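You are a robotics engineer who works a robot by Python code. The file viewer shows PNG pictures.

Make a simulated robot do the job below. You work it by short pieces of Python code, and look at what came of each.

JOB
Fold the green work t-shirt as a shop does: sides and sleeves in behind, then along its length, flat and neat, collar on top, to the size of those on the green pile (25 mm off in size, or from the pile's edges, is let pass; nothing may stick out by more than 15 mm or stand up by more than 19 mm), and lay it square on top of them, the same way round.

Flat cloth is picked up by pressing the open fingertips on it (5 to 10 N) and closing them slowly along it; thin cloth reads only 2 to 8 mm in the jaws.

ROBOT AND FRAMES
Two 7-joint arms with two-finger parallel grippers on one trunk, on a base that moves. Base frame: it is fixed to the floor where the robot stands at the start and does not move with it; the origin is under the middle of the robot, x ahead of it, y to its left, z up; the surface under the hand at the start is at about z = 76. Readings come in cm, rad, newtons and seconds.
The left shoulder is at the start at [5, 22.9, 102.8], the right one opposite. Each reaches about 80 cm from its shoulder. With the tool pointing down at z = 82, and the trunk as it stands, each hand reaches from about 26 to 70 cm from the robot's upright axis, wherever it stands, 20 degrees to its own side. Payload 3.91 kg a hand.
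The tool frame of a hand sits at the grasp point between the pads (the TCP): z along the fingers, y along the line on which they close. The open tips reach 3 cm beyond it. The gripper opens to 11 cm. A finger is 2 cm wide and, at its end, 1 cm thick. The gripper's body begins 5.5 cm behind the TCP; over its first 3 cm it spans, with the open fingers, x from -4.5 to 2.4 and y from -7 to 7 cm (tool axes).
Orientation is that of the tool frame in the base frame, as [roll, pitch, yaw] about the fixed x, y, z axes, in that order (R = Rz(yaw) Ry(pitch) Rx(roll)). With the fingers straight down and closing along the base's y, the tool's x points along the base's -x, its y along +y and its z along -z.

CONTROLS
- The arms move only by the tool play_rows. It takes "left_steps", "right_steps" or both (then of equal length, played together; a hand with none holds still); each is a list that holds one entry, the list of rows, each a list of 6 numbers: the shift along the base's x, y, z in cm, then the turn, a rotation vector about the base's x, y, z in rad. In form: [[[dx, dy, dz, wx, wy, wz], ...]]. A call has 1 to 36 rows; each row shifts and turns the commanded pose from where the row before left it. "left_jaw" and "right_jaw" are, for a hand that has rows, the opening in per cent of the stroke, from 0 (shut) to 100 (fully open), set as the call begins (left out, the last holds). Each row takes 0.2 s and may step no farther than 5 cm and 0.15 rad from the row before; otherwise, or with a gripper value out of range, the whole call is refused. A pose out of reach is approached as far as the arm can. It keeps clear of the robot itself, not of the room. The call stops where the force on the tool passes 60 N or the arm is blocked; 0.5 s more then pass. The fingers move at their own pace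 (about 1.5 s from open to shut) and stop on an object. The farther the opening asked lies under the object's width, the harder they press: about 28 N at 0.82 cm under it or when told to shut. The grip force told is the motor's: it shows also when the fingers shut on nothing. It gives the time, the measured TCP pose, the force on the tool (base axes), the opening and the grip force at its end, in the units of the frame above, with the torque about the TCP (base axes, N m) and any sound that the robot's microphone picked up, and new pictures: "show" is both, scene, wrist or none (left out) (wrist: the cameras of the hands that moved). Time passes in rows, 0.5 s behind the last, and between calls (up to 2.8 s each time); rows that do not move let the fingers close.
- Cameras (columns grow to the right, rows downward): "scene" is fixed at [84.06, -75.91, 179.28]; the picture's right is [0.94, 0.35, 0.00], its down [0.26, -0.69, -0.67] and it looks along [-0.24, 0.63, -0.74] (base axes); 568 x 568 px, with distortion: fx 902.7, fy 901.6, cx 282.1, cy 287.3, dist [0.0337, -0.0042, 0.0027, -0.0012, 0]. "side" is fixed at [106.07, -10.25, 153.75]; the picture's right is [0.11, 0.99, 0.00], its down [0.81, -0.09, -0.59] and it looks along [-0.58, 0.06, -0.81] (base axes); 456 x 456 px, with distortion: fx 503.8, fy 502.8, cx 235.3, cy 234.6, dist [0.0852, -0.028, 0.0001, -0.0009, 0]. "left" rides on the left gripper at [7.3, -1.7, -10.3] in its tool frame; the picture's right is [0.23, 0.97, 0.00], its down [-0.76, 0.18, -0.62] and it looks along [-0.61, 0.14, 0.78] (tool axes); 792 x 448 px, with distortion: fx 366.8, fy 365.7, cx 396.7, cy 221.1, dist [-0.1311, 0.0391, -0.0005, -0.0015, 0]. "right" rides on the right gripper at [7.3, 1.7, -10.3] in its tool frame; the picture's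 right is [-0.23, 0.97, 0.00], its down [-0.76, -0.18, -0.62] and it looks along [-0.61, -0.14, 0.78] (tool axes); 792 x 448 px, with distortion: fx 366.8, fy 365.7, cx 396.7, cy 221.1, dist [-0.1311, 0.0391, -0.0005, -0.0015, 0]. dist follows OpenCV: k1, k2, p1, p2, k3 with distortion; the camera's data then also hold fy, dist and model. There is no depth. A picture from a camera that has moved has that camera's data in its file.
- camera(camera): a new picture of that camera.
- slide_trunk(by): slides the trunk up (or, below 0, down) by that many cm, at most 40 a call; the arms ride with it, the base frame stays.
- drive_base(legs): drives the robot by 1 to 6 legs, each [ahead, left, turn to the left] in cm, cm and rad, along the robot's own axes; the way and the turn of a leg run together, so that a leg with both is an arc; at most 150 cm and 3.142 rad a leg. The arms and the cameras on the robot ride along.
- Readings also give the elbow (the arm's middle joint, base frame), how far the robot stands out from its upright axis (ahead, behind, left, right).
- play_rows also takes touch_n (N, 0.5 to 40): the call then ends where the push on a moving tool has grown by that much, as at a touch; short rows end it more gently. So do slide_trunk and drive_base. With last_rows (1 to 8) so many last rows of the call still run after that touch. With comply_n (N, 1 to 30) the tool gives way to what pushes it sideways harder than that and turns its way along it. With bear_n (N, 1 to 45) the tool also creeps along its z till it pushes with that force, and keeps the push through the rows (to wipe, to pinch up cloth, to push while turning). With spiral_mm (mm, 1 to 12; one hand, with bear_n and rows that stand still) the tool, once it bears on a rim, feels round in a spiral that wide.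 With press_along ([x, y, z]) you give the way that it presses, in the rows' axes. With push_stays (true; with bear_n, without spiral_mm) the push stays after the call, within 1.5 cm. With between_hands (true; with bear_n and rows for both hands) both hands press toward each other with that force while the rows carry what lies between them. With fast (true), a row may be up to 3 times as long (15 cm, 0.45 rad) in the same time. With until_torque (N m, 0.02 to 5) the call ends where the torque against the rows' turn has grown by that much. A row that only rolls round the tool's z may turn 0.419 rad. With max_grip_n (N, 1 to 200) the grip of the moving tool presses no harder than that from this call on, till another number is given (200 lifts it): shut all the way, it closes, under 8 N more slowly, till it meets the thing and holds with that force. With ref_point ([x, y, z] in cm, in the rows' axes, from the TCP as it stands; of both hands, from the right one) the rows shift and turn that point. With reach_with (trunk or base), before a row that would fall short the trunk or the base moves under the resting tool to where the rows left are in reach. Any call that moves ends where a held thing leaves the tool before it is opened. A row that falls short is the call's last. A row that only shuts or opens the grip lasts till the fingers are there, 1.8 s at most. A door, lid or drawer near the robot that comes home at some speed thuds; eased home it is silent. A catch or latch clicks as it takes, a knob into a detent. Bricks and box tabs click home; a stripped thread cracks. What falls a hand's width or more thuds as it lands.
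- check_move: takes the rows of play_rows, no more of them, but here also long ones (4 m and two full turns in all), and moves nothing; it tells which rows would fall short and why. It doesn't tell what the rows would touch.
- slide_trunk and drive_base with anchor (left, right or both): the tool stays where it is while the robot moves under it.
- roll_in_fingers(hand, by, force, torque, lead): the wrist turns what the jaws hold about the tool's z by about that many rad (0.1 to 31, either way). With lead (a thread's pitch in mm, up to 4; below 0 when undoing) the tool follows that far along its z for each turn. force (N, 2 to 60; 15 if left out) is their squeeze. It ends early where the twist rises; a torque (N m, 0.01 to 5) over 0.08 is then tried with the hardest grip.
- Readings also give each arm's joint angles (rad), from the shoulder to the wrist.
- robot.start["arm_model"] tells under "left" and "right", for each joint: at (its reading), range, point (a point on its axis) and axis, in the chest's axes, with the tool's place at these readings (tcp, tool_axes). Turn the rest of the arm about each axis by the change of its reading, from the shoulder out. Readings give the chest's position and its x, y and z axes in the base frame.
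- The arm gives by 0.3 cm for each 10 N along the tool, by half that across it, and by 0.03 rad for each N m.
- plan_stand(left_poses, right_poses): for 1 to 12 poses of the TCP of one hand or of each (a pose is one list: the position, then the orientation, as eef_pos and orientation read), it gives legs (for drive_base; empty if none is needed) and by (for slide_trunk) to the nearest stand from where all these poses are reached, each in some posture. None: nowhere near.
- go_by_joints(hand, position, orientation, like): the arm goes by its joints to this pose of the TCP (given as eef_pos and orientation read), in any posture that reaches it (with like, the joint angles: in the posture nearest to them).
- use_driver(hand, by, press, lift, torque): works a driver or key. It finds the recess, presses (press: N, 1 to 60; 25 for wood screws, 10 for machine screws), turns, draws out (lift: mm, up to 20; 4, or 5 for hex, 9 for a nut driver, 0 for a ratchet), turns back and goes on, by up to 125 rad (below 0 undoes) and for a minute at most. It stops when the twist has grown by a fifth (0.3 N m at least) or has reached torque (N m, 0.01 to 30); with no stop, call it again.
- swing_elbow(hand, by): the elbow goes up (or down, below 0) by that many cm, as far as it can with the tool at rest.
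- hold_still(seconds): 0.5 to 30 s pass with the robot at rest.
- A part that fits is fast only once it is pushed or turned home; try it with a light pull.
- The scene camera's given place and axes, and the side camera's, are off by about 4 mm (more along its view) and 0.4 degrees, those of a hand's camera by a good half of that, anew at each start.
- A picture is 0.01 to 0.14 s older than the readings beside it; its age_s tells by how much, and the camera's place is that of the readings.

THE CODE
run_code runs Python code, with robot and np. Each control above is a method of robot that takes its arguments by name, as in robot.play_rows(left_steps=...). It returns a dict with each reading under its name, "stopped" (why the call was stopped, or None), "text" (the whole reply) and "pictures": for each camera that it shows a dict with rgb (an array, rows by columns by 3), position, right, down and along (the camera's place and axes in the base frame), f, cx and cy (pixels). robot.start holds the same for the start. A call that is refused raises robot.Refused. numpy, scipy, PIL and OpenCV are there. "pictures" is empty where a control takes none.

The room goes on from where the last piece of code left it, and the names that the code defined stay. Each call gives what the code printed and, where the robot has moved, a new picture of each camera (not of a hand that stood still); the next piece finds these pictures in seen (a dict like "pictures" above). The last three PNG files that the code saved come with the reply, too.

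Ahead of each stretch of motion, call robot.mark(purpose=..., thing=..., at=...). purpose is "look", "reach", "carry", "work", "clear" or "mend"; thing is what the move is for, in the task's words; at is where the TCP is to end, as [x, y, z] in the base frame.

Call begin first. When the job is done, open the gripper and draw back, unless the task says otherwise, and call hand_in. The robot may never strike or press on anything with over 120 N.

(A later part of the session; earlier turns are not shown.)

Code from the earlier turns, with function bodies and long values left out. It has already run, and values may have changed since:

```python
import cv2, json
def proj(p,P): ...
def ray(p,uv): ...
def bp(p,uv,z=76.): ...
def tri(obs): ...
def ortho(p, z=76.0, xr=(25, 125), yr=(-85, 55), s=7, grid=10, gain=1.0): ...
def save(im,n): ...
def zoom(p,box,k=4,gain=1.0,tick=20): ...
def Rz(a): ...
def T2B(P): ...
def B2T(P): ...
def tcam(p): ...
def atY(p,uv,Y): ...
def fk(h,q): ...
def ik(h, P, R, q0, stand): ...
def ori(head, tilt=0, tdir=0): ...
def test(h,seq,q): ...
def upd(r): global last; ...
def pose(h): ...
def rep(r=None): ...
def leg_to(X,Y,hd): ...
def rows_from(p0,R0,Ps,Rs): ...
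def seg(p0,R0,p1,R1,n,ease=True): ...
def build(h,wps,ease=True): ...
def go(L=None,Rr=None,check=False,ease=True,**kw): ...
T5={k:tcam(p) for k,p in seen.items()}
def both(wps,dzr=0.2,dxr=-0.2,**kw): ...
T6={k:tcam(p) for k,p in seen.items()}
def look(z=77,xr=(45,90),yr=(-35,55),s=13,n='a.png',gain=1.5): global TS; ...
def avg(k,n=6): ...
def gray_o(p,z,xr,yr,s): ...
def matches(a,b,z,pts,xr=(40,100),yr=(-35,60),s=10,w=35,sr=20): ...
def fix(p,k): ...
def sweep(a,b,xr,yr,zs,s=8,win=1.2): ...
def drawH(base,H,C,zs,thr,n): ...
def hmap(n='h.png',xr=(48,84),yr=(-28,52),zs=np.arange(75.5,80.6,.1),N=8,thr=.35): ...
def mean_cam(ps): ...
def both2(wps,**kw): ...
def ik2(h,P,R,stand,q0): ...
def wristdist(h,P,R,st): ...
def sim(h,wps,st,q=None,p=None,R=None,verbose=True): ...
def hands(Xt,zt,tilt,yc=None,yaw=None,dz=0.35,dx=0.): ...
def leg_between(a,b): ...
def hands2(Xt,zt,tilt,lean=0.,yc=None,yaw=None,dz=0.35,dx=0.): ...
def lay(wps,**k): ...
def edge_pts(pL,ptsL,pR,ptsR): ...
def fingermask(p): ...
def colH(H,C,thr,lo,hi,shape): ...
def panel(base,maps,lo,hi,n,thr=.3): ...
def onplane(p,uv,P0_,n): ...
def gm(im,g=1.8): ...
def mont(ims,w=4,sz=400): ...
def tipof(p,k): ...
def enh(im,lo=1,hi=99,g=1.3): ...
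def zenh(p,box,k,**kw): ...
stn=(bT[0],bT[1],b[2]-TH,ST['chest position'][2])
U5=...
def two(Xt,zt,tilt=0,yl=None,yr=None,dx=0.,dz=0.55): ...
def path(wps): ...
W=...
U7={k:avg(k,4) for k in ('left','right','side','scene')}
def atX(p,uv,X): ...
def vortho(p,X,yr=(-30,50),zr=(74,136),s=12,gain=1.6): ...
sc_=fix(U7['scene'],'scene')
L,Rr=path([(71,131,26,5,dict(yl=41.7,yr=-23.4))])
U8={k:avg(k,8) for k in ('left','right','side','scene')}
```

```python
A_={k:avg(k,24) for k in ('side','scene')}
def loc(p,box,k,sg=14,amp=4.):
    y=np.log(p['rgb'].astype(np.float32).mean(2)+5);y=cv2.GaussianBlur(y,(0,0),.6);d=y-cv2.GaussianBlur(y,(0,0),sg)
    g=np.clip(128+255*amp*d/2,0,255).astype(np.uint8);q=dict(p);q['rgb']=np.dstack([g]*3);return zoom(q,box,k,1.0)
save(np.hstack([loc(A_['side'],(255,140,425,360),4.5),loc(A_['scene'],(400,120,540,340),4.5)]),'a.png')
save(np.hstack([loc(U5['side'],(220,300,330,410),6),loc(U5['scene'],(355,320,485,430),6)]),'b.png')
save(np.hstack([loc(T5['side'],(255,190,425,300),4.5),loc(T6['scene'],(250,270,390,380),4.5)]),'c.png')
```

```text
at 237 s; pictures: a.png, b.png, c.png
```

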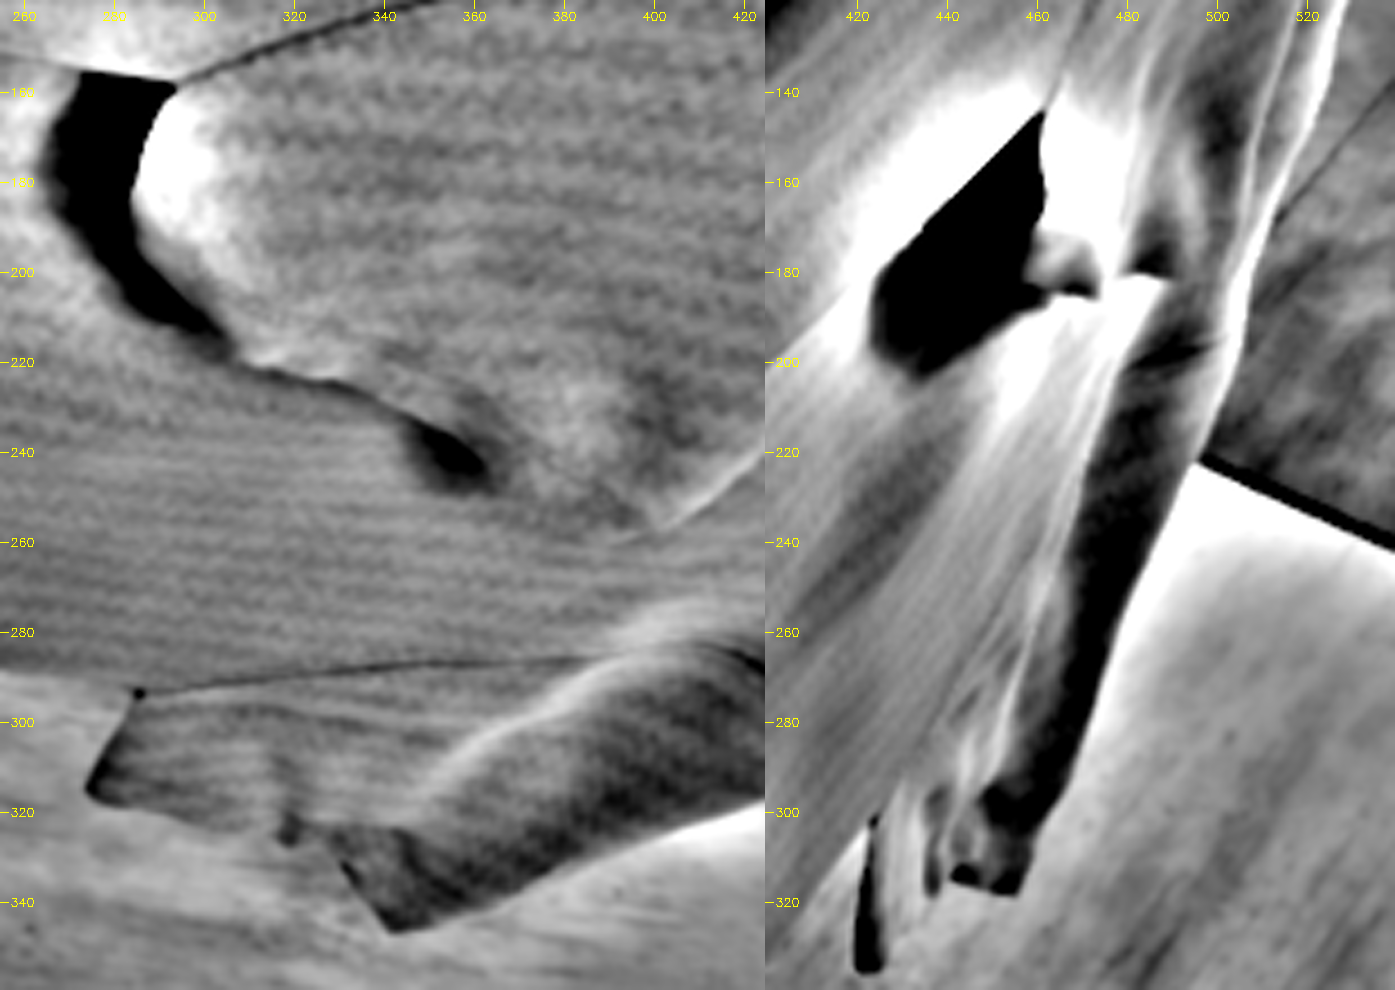

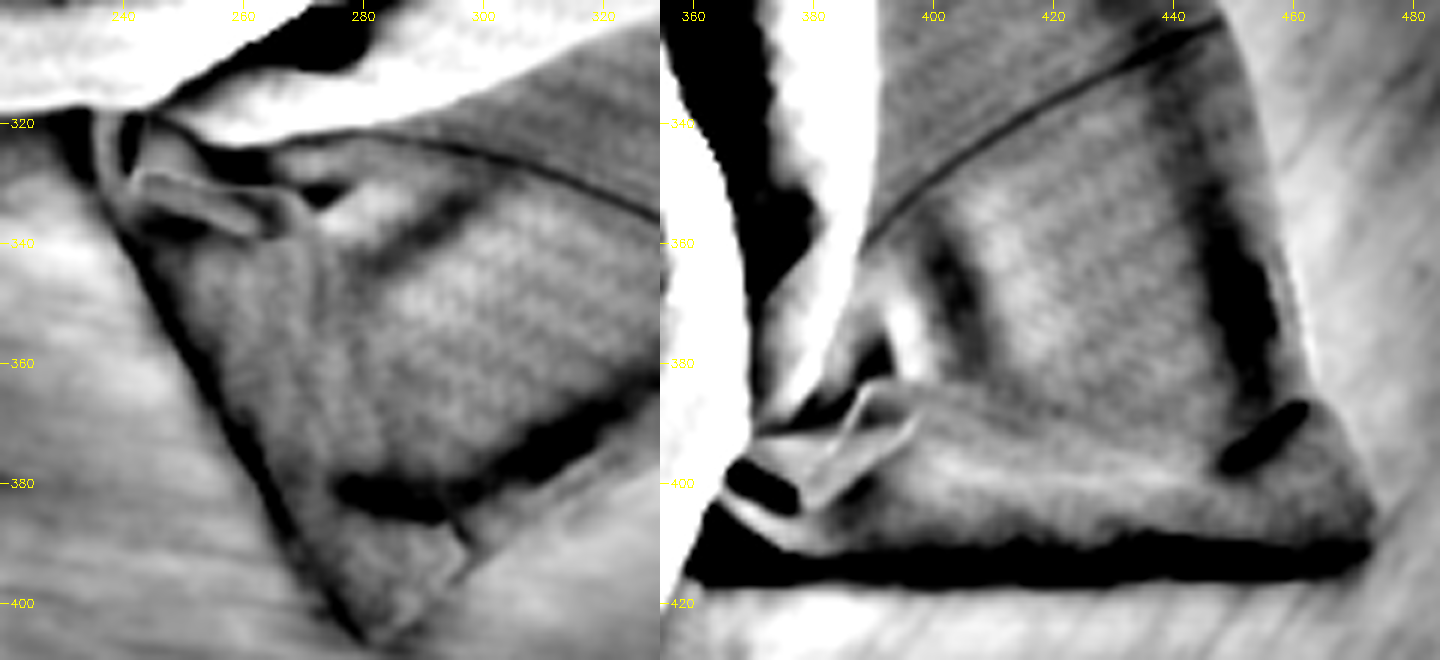

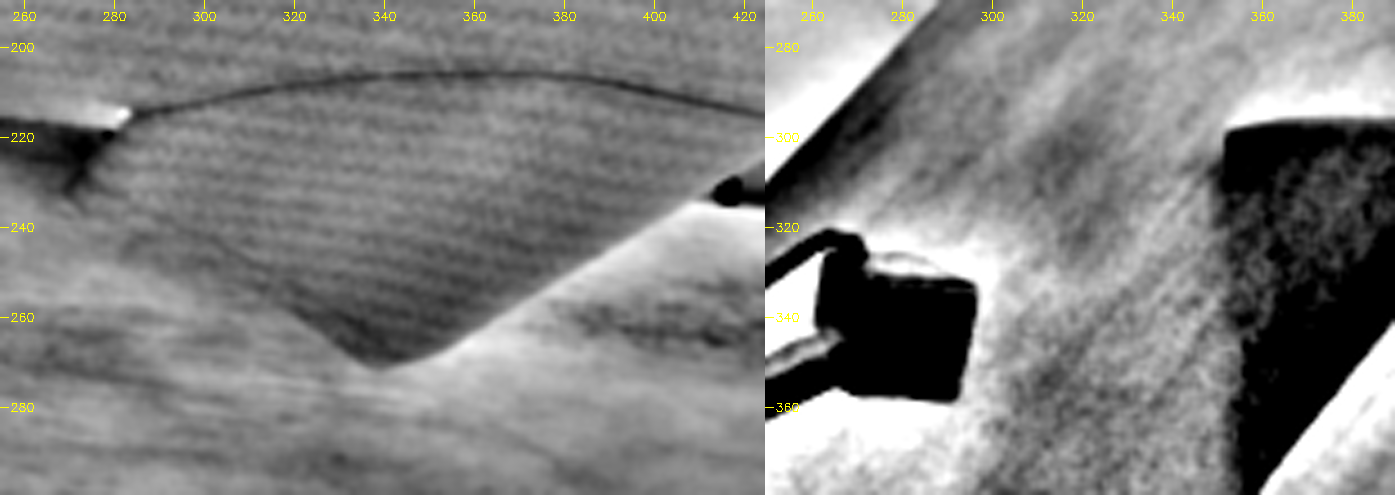

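```python
YL,YR=41.6,-23.3
W1=[(77,129.5,26,4),(78.5,126.5,25,3),(72,122,19,3),(66,117.3,12,3),(61,114,5,3),(56,111,-2,3),(51.5,107.3,-8,4)]
W2=[(53,102,-12,3),(55,99,-15,3),(58.5,97.6,-18,3),(66,90,-18,3),(72,83.5,-14,3),(77.5,77.2,-8,3)]
L,Rr=path(W1+W2);sim('left',L,stn);sim('right',Rr,stn)
L,Rr=path(W1);r=go(L,Rr,check=True)
```

```text
left [ 75.68  41.6  132.2 ] err 0.0 [ 2.05  0.85 -1.39  1.37 -1.6   1.77 -1.05] elb [ 46.  54. 132.]
left [ 77.23  41.6  129.22] err 0.0 [ 1.99  0.85 -1.41  1.37 -1.61  1.72 -1.06] elb [ 47.  54. 131.]
left [ 71.02  41.6  124.84] err 0.0 [ 1.95  1.01 -1.41  1.65 -1.53  1.77 -0.93] elb [ 43.  58. 129.]
left [ 65.38  41.6  120.23] err 0.0 [ 1.91  1.14 -1.43  1.86 -1.44  1.8  -0.83] elb [ 41.  60. 127.]
left [ 60.74  41.6  116.99] err 0.0 [ 1.88  1.23 -1.45  2.   -1.36  1.83 -0.77] elb [ 38.  61. 126.]
left [ 56.1  41.6 114. ] err 0.0 [ 1.84  1.31 -1.48  2.12 -1.29  1.85 -0.72] elb [ 36.  62. 125.]
left [ 51.92  41.6  110.27] err 0.0 [ 1.78  1.4  -1.53  2.24 -1.28  1.83 -0.69] elb [ 34.  63. 124.]
left [ 53.62  41.6  104.93] err 0.0 [ 1.67  1.34 -1.62  2.16 -1.37  1.74 -0.73] elb [ 36.  62. 123.]
left [ 55.78  41.6  101.9 ] err 0.0 [ 1.6   1.26 -1.67  2.05 -1.41  1.69 -0.78] elb [ 38.  61. 122.]
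left [ 59.43  41.6  100.45] err 0.0 [ 1.57  1.14 -1.68  1.86 -1.39  1.7  -0.85] elb [ 42.  60. 122.]
left [66.93 41.6  92.85] err 0.0 [ 1.44  0.9  -1.73  1.45 -1.46  1.57 -1.02] elb [ 47.  55. 119.]
left [72.73 41.6  86.41] err 0.0 [ 1.33  0.7  -1.73  1.09 -1.49  1.43 -1.18] elb [ 51.  51. 116.]
left [77.92 41.6  80.17] err 0.0 [ 1.21  0.46 -1.71  0.63 -1.5   1.27 -1.4 ] elb [ 53.  45. 112.]
right [ 75.68 -23.3  132.75] err 0.0 [ 2.05  0.85 -1.38  1.34 -1.6   1.78 -1.08] elb [ 46. -35. 132.]
right [ 77.23 -23.3  129.77] err 0.0 [ 1.99  0.85 -1.39  1.34 -1.62  1.73 -1.09] elb [ 47. -35. 131.]
right [ 71.02 -23.3  125.39] err 0.0 [ 1.96  1.02 -1.4   1.63 -1.53  1.79 -0.95] elb [ 43. -39. 129.]
right [ 65.38 -23.3  120.78] err 0.0 [ 1.91  1.15 -1.42  1.84 -1.44  1.82 -0.86] elb [ 40. -41. 127.]
right [ 60.74 -23.3  117.54] err 0.0 [ 1.88  1.24 -1.44  1.98 -1.36  1.85 -0.79] elb [ 38. -42. 126.]
right [ 56.1  -23.3  114.55] err 0.0 [ 1.85  1.33 -1.47  2.11 -1.29  1.88 -0.74] elb [ 36. -43. 125.]
right [ 51.92 -23.3  110.82] err 0.0 [ 1.79  1.42 -1.51  2.23 -1.27  1.86 -0.71] elb [ 33. -44. 124.]
right [ 53.62 -23.3  105.48] err 0.0 [ 1.67  1.36 -1.61  2.15 -1.37  1.76 -0.76] elb [ 35. -43. 123.]
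right [ 55.78 -23.3  102.45] err 0.0 [ 1.61  1.28 -1.65  2.04 -1.4   1.71 -0.8 ] elb [ 38. -42. 122.]
right [ 59.43 -23.3  101.  ] err 0.0 [ 1.58  1.16 -1.67  1.85 -1.39  1.72 -0.87] elb [ 41. -41. 122.]
right [ 66.93 -23.3   93.4 ] err 0.0 [ 1.45  0.92 -1.72  1.45 -1.46  1.59 -1.04] elb [ 47. -37. 119.]
right [ 72.73 -23.3   86.96] err 0.0 [ 1.33  0.72 -1.73  1.1  -1.5   1.44 -1.2 ] elb [ 51. -32. 116.]
right [ 77.92 -23.3   80.72] err 0.0 [ 1.22  0.49 -1.7   0.65 -1.5   1.28 -1.41] elb [ 53. -26. 112.]
every row is in reach
at 237 s; pictures: scene, side
```

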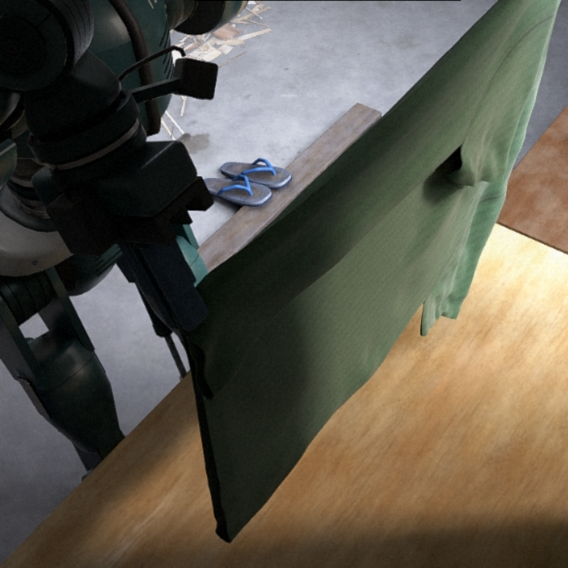

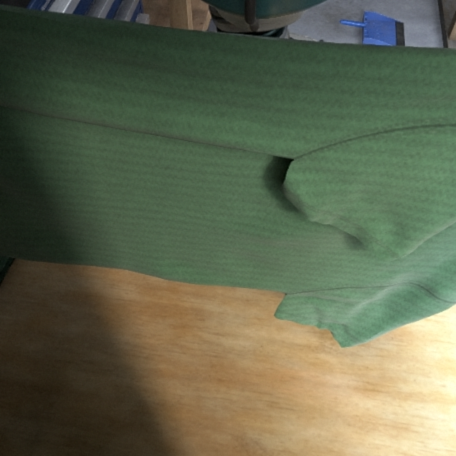

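```python
robot.mark(purpose="work",thing="green t-shirt",at=T2B([51.9,41.6,110.3]).tolist())
W1=[(72.5,130.7,26,2),(76.5,129.3,26,3),(78,127.8,26,2),(77.5,126,25,2),(72,122,19,4),(66,117.3,12,4),(61,114,5,3),(56,111,-2,3),(51.5,107.3,-8,4)]
L,Rr=path(W1);r=go(L,Rr)
U9={k:avg(k,10) for k in ('side','scene')};U9['scene']=fix(U9['scene'],'scene')
save(ortho(U9['side'],z=76.4,xr=(40,82),yr=(-30,50),s=16,grid=5,gain=1.6),'a.png')
save(ortho(U9['scene'],z=76.4,xr=(40,82),yr=(-30,50),s=16,grid=5,gain=1.6),'b.png')
```

```text
stopped: None  t 243.4
left T [ 51.91  41.6  110.26] z [-0.14 -0.   -0.99] x [-0. -1.  0.] F [-0.54 -1.48 -0.2 ] w 0.32 gf 28.1 elb [ 34.  63. 123.] q [ 1.74  1.41 -1.48  2.24 -1.28  1.84 -0.69]
right T [ 51.94 -23.31 110.78] z [-0.14 -0.   -0.99] x [-0.  1. -0.] F [ 0.66  1.83 -0.1 ] w 0.42 gf 28.4 elb [ 34. -44. 123.] q [ 1.74  1.42 -1.46  2.23 -1.27  1.87 -0.7 ]
base T [21.76  9.54] head 0.0 chest [23.57, 3.56, 121.86] out [38.0, 30.0, 60.0, 60.0]
at 244 s; pictures: scene, right, left, side, a.png, b.png
```

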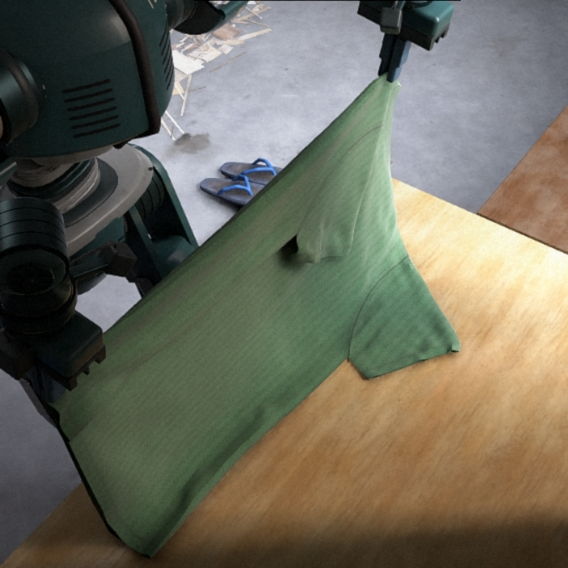

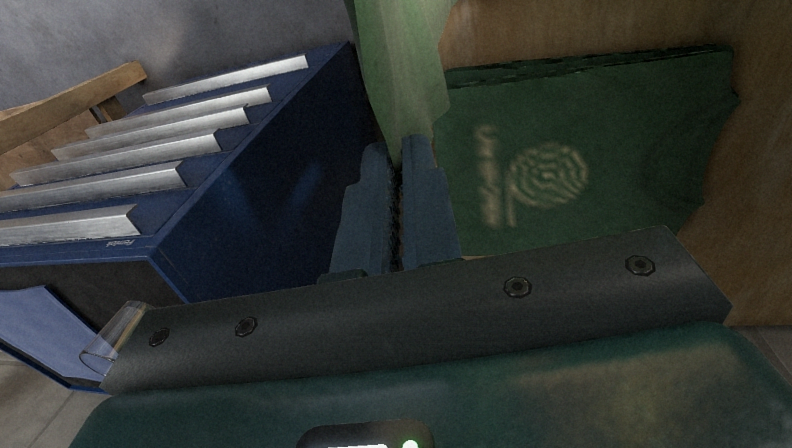

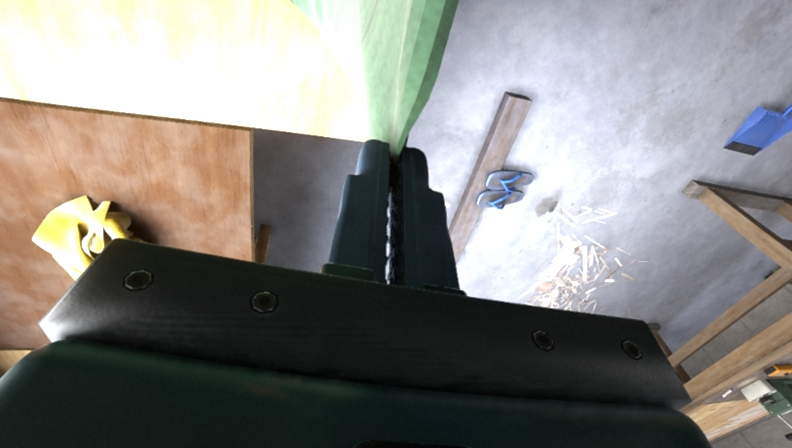

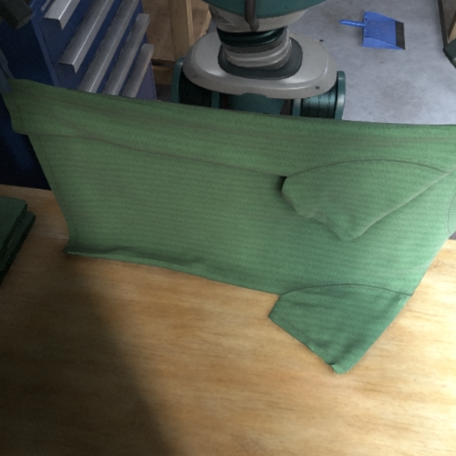

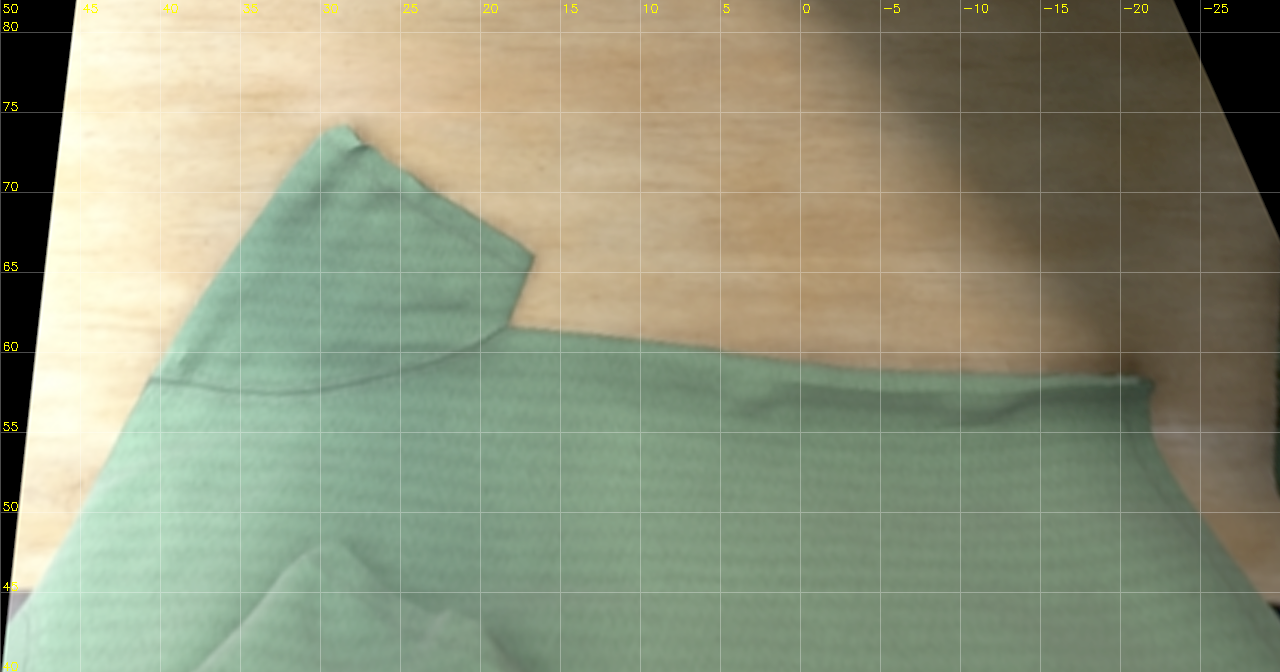

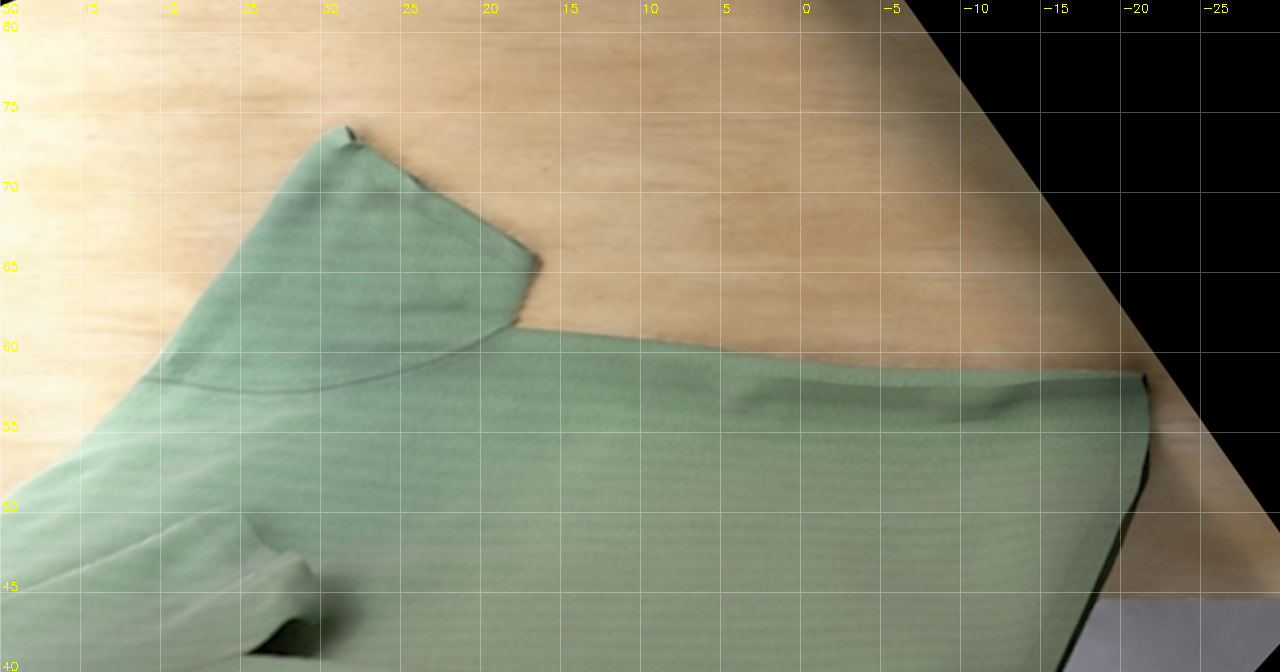

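```python
save(zoom(U9['scene'],(90,440,260,568),7,2.2),'a.png');save(zoom(U9['side'],(50,225,230,295),7,2.2),'b.png')
H,C=sweep(U9['side'],U9['scene'],(50,76),(-24,42),np.arange(75.5,83,.1),win=.8)
ys=42-(np.arange(H.shape[1])+.5)/8;xs=76-(np.arange(H.shape[0])+.5)/8
for y in (30,22,15,8,2,-4,-10,-16):
    j=np.abs(ys-y).argmin();print(y,[(x,round(float(H[np.abs(xs-x).argmin(),j]),1) if C[np.abs(xs-x).argmin(),j]>.3 else None) for x in (52,53,54,55,56,57,58,59,60,62,66)])
```

```text
30 [(52, None), (53, None), (54, 82.5), (55, 81.7), (56, 79.9), (57, 76.8), (58, 76.5), (59, 76.4), (60, 76.4), (62, 76.3), (66, 76.4)]
22 [(52, None), (53, 82.9), (54, 81.0), (55, 78.6), (56, 77.7), (57, 77.0), (58, 76.7), (59, 76.5), (60, 76.6), (62, 76.5), (66, 76.4)]
15 [(52, None), (53, 81.4), (54, 80.1), (55, 79.1), (56, 78.0), (57, 76.9), (58, 76.5), (59, 76.4), (60, 76.4), (62, 76.0), (66, 75.9)]
8 [(52, None), (53, None), (54, 80.8), (55, 79.8), (56, 77.2), (57, 76.5), (58, 76.5), (59, 76.5), (60, 76.6), (62, 76.0), (66, 76.1)]
2 [(52, None), (53, None), (54, 80.5), (55, 78.9), (56, 77.4), (57, 77.4), (58, 77.5), (59, 77.7), (60, 78.1), (62, 76.2), (66, 76.1)]
-4 [(52, None), (53, None), (54, 79.4), (55, 78.6), (56, 78.5), (57, 77.7), (58, 78.1), (59, 78.5), (60, 76.0), (62, 76.2), (66, 76.2)]
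-10 [(52, None), (53, None), (54, 79.0), (55, 77.3), (56, 77.4), (57, 77.7), (58, 78.1), (59, 78.3), (60, 76.1), (62, 76.2), (66, 76.3)]
-16 [(52, None), (53, None), (54, None), (55, 77.6), (56, 77.8), (57, 77.9), (58, 78.0), (59, 78.2), (60, 78.2), (62, 76.3), (66, 77.4)]
at 244 s; pictures: a.png, b.png
```

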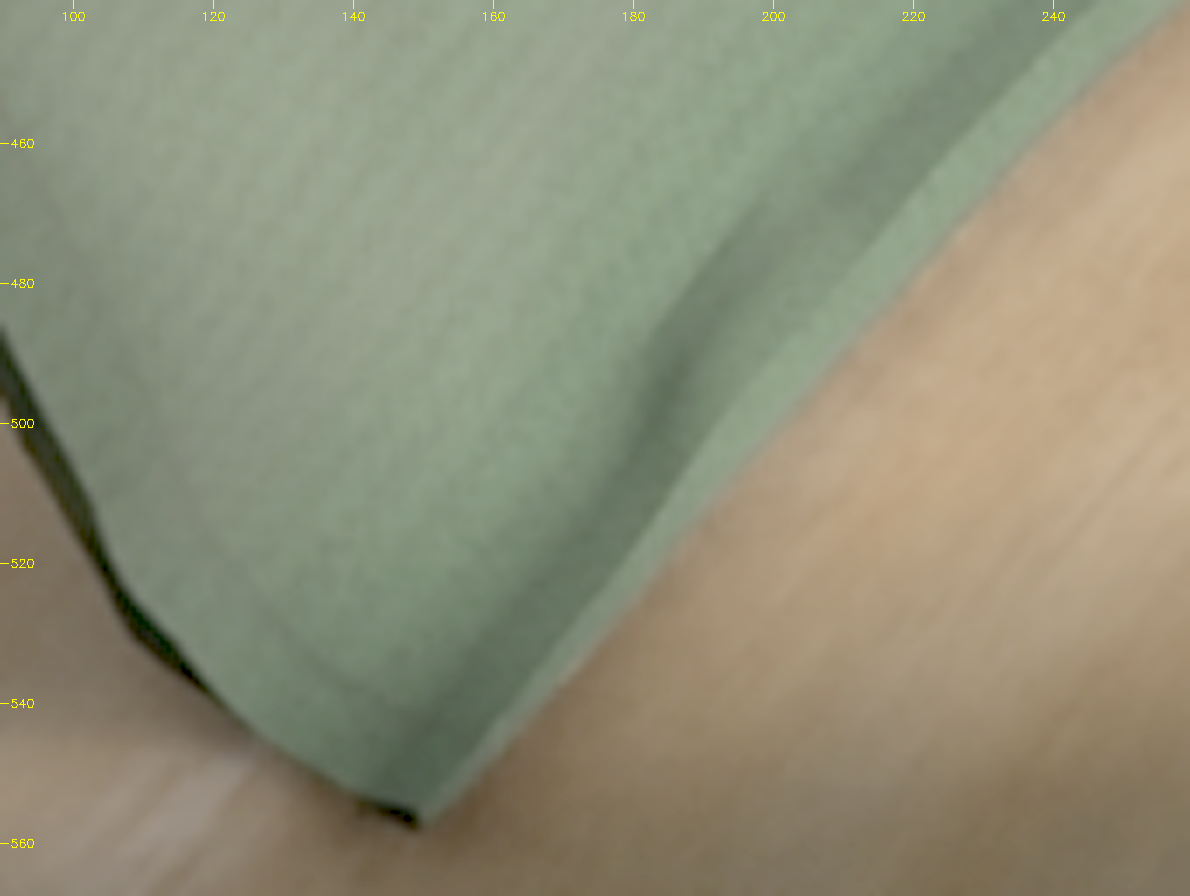

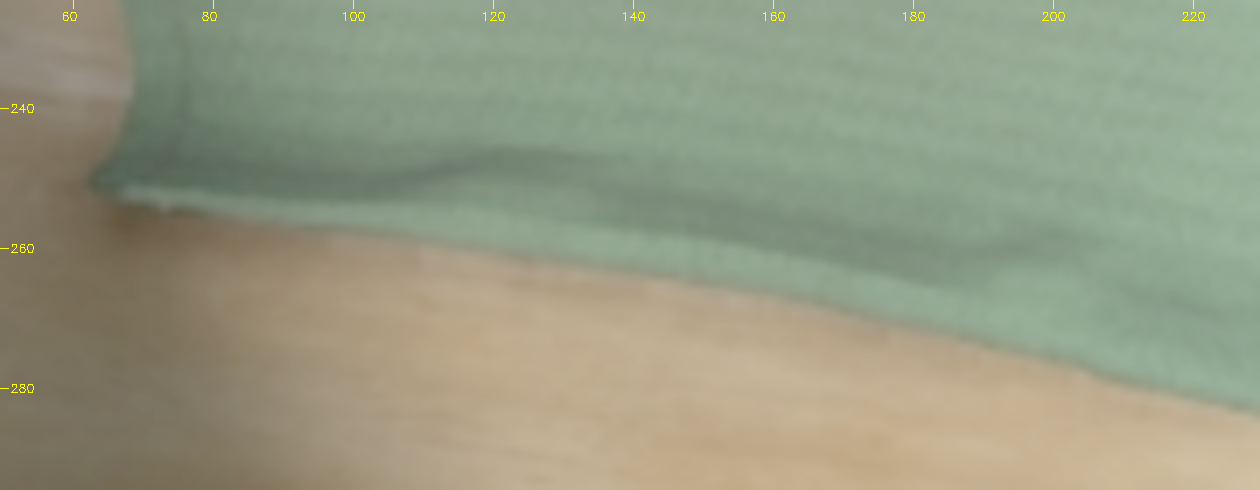

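```python
robot.mark(purpose="mend",thing="green t-shirt",at=T2B([60.5,41.6,118.5]).tolist())
L,Rr=path([(54,111.5,-6,3),(58,114.6,-3,3),(60.5,115.6,0,3)]);r=go(L,Rr)
U10={k:avg(k,8) for k in ('side','scene')};U10['scene']=fix(U10['scene'],'scene')
save(zoom(U10['scene'],(90,330,480,568),3.4,1.8),'a.png');save(zoom(U10['side'],(30,200,430,390),3.4,1.8),'b.png')
```

```text
stopped: None  t 246.6
left T [ 60.61  41.67 118.63] z [-0.  0. -1.] x [-0. -1. -0.] F [-0.57 -1.39 -0.3 ] w 0.32 gf 28.0 elb [ 40.  60. 126.] q [ 1.89  1.18 -1.43  1.91 -1.29  1.94 -0.78]
right T [ 60.58 -23.25 119.17] z [ 0.  0. -1.] x [-0.  1. -0.] F [-0.18  1.09 -0.4 ] w 0.42 gf 27.6 elb [ 40. -41. 127.] q [ 1.92  1.19 -1.44  1.91 -1.29  1.95 -0.79]
base T [21.76  9.54] head 0.0 chest [23.58, 3.56, 121.79] out [44.0, 30.0, 57.0, 57.0]
at 249 s; pictures: scene, right, left, side, a.png, b.png
```

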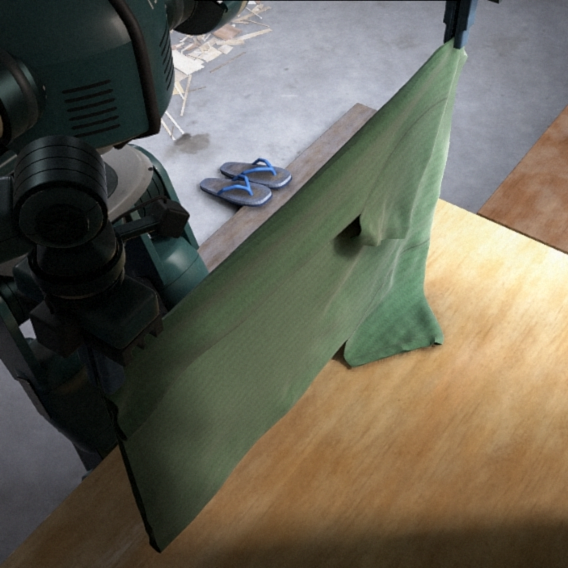

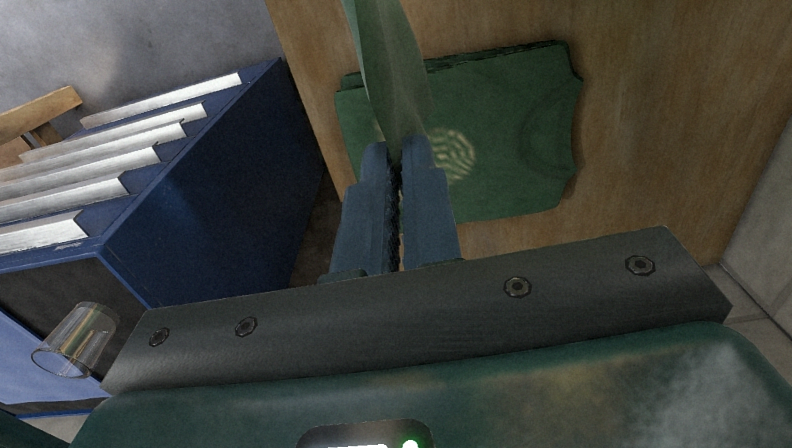

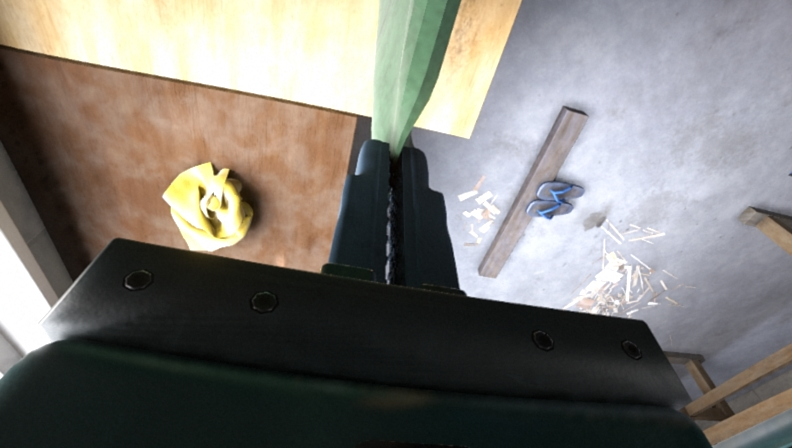

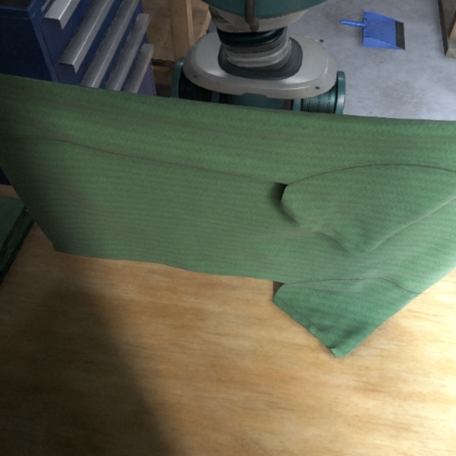

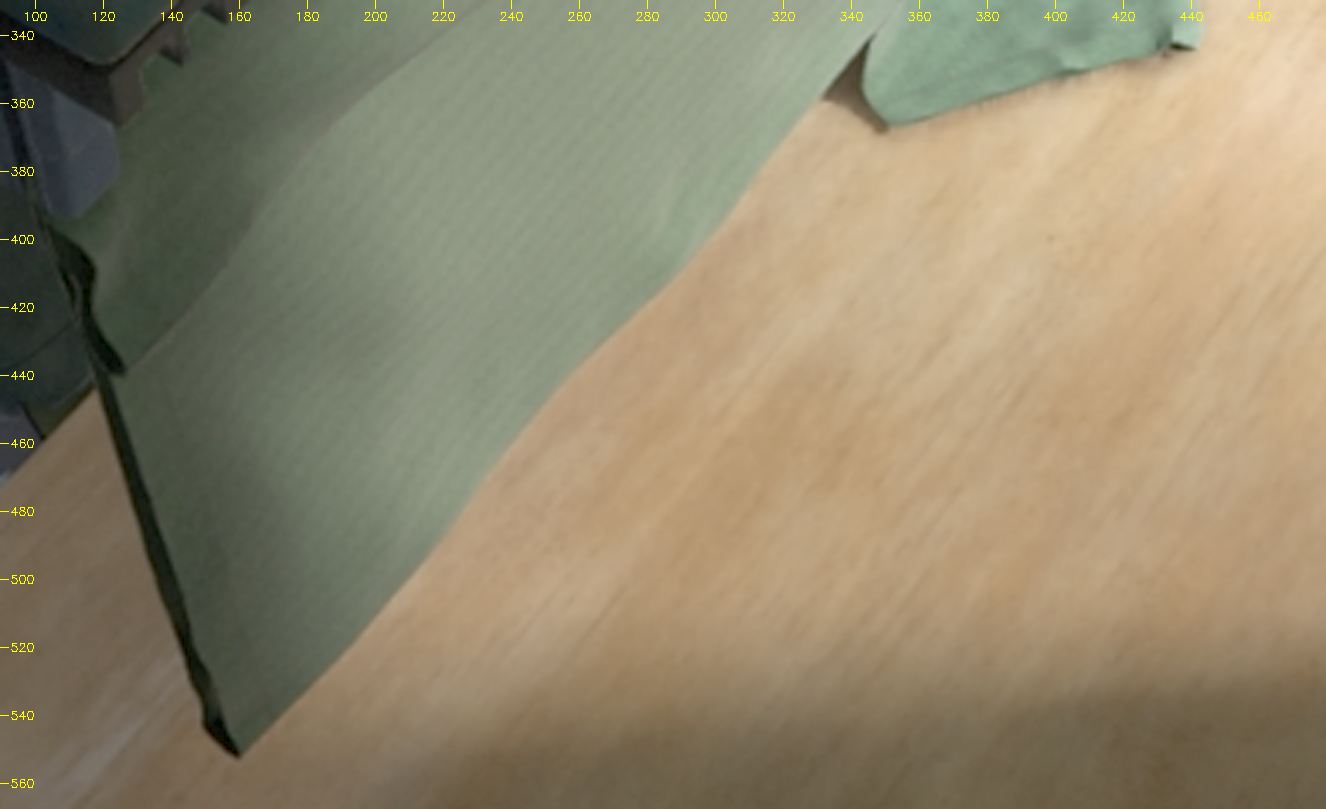

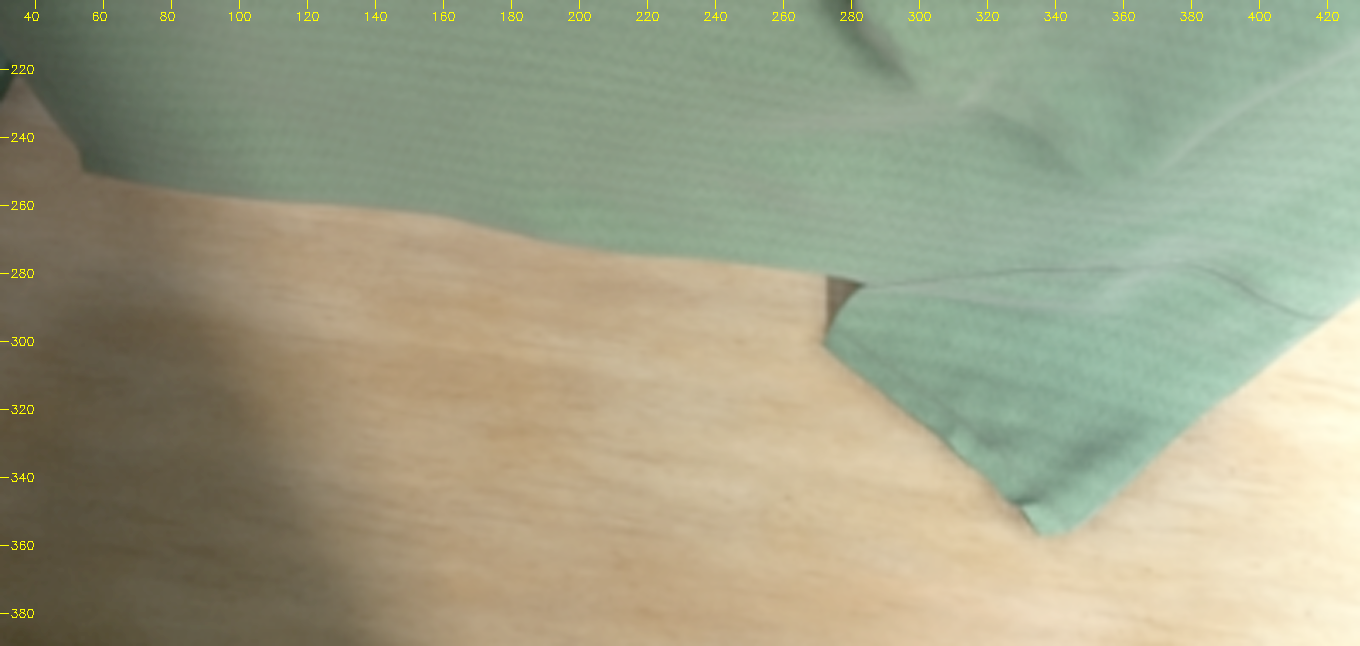

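```python
print(tri([(U10['scene'],(160,552)),(U10['side'],(54,250))]))
es=np.array([(160,552),(190,524),(215,494),(232,468),(256,440),(288,412),(305,390),(332,359),(345,341)],float)
def dist_poly(uv,P):
    best=1e9
    for a,b in zip(P[:-1],P[1:]):
        t=np.clip((uv-a)@(b-a)/((b-a)@(b-a)),0,1);best=min(best,np.linalg.norm(uv-a-t*(b-a)))
    return best
for uv in [(60,251),(85,256),(110,259),(135,260.5),(160,263),(185,270),(210,274),(240,276.5),(270,280)]:
    zs_=np.arange(76,86,.05);Ps=np.array([bp(U10['side'],uv,z)[0] for z in zs_]);d=[dist_poly(proj(U10['scene'],P),es) for P in Ps]
    print(uv,Ps[np.argmin(d)])
```

```text
(array([ 60.7 , -21.52,  80.46]), [array([-0.4, -0.6]), array([-0.2,  0.4])])
(60, 251) [ 62.16 -19.19  82.9 ]
(85, 256) [ 61.91 -15.25  81.85]
(110, 259) [ 61.48 -11.19  81.15]
(135, 260.5) [60.94 -7.05 80.75]
(160, 263) [61.86 -2.24 82.45]
(185, 270) [61.93  1.93 81.3 ]
(210, 274) [61.51  6.09 80.3 ]
(240, 276.5) [61.98 11.3  81.5 ]
(270, 280) [61.54 16.32 80.85]
at 249 s; pictures: none, as the robot has not moved
```

```python
W=[(60.5,113.2,-1,2),(59.8,111.7,-3,2),(58.2,111.0,-4,2),(53.5,109.9,-8,4),(50,108.9,-11,3),(48,107.2,-13,3)]
L,Rr=path(W);r=go(L,Rr,check=True)
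if 'every row is in reach' in r['text']:
    robot.mark(purpose="work",thing="green t-shirt",at=T2B([48.7,41.6,110.1]).tolist())
    r=go(L,Rr)
    U11={k:avg(k,10) for k in ('side','scene')};U11['scene']=fix(U11['scene'],'scene')
    save(ortho(U11['side'],z=76.4,xr=(40,82),yr=(-30,50),s=16,grid=5,gain=1.6),'a.png')
    save(zoom(U11['scene'],(60,300,480,568),3.2,1.8),'b.png')
```

```text
every row is in reach
stopped: None  t 252.8
left T [ 48.54  41.59 110.09] z [-0.22 -0.   -0.98] x [ 0. -1.  0.] F [-0.55 -1.07 -0.5 ] w 0.32 gf 28.0 elb [ 32.  63. 123.] q [ 1.72  1.45 -1.46  2.31 -1.2   1.89 -0.65]
right T [ 48.59 -23.29 110.7 ] z [-0.23  0.   -0.97] x [0. 1. 0.] F [0.3  1.63 0.  ] w 0.42 gf 28.2 elb [ 32. -44. 123.] q [ 1.75  1.46 -1.47  2.29 -1.18  1.92 -0.67]
base T [21.76  9.54] head 0.0 chest [23.57, 3.55, 121.79] out [37.0, 30.0, 60.0, 60.0]
at 254 s; pictures: scene, right, left, side, a.png, b.png
```

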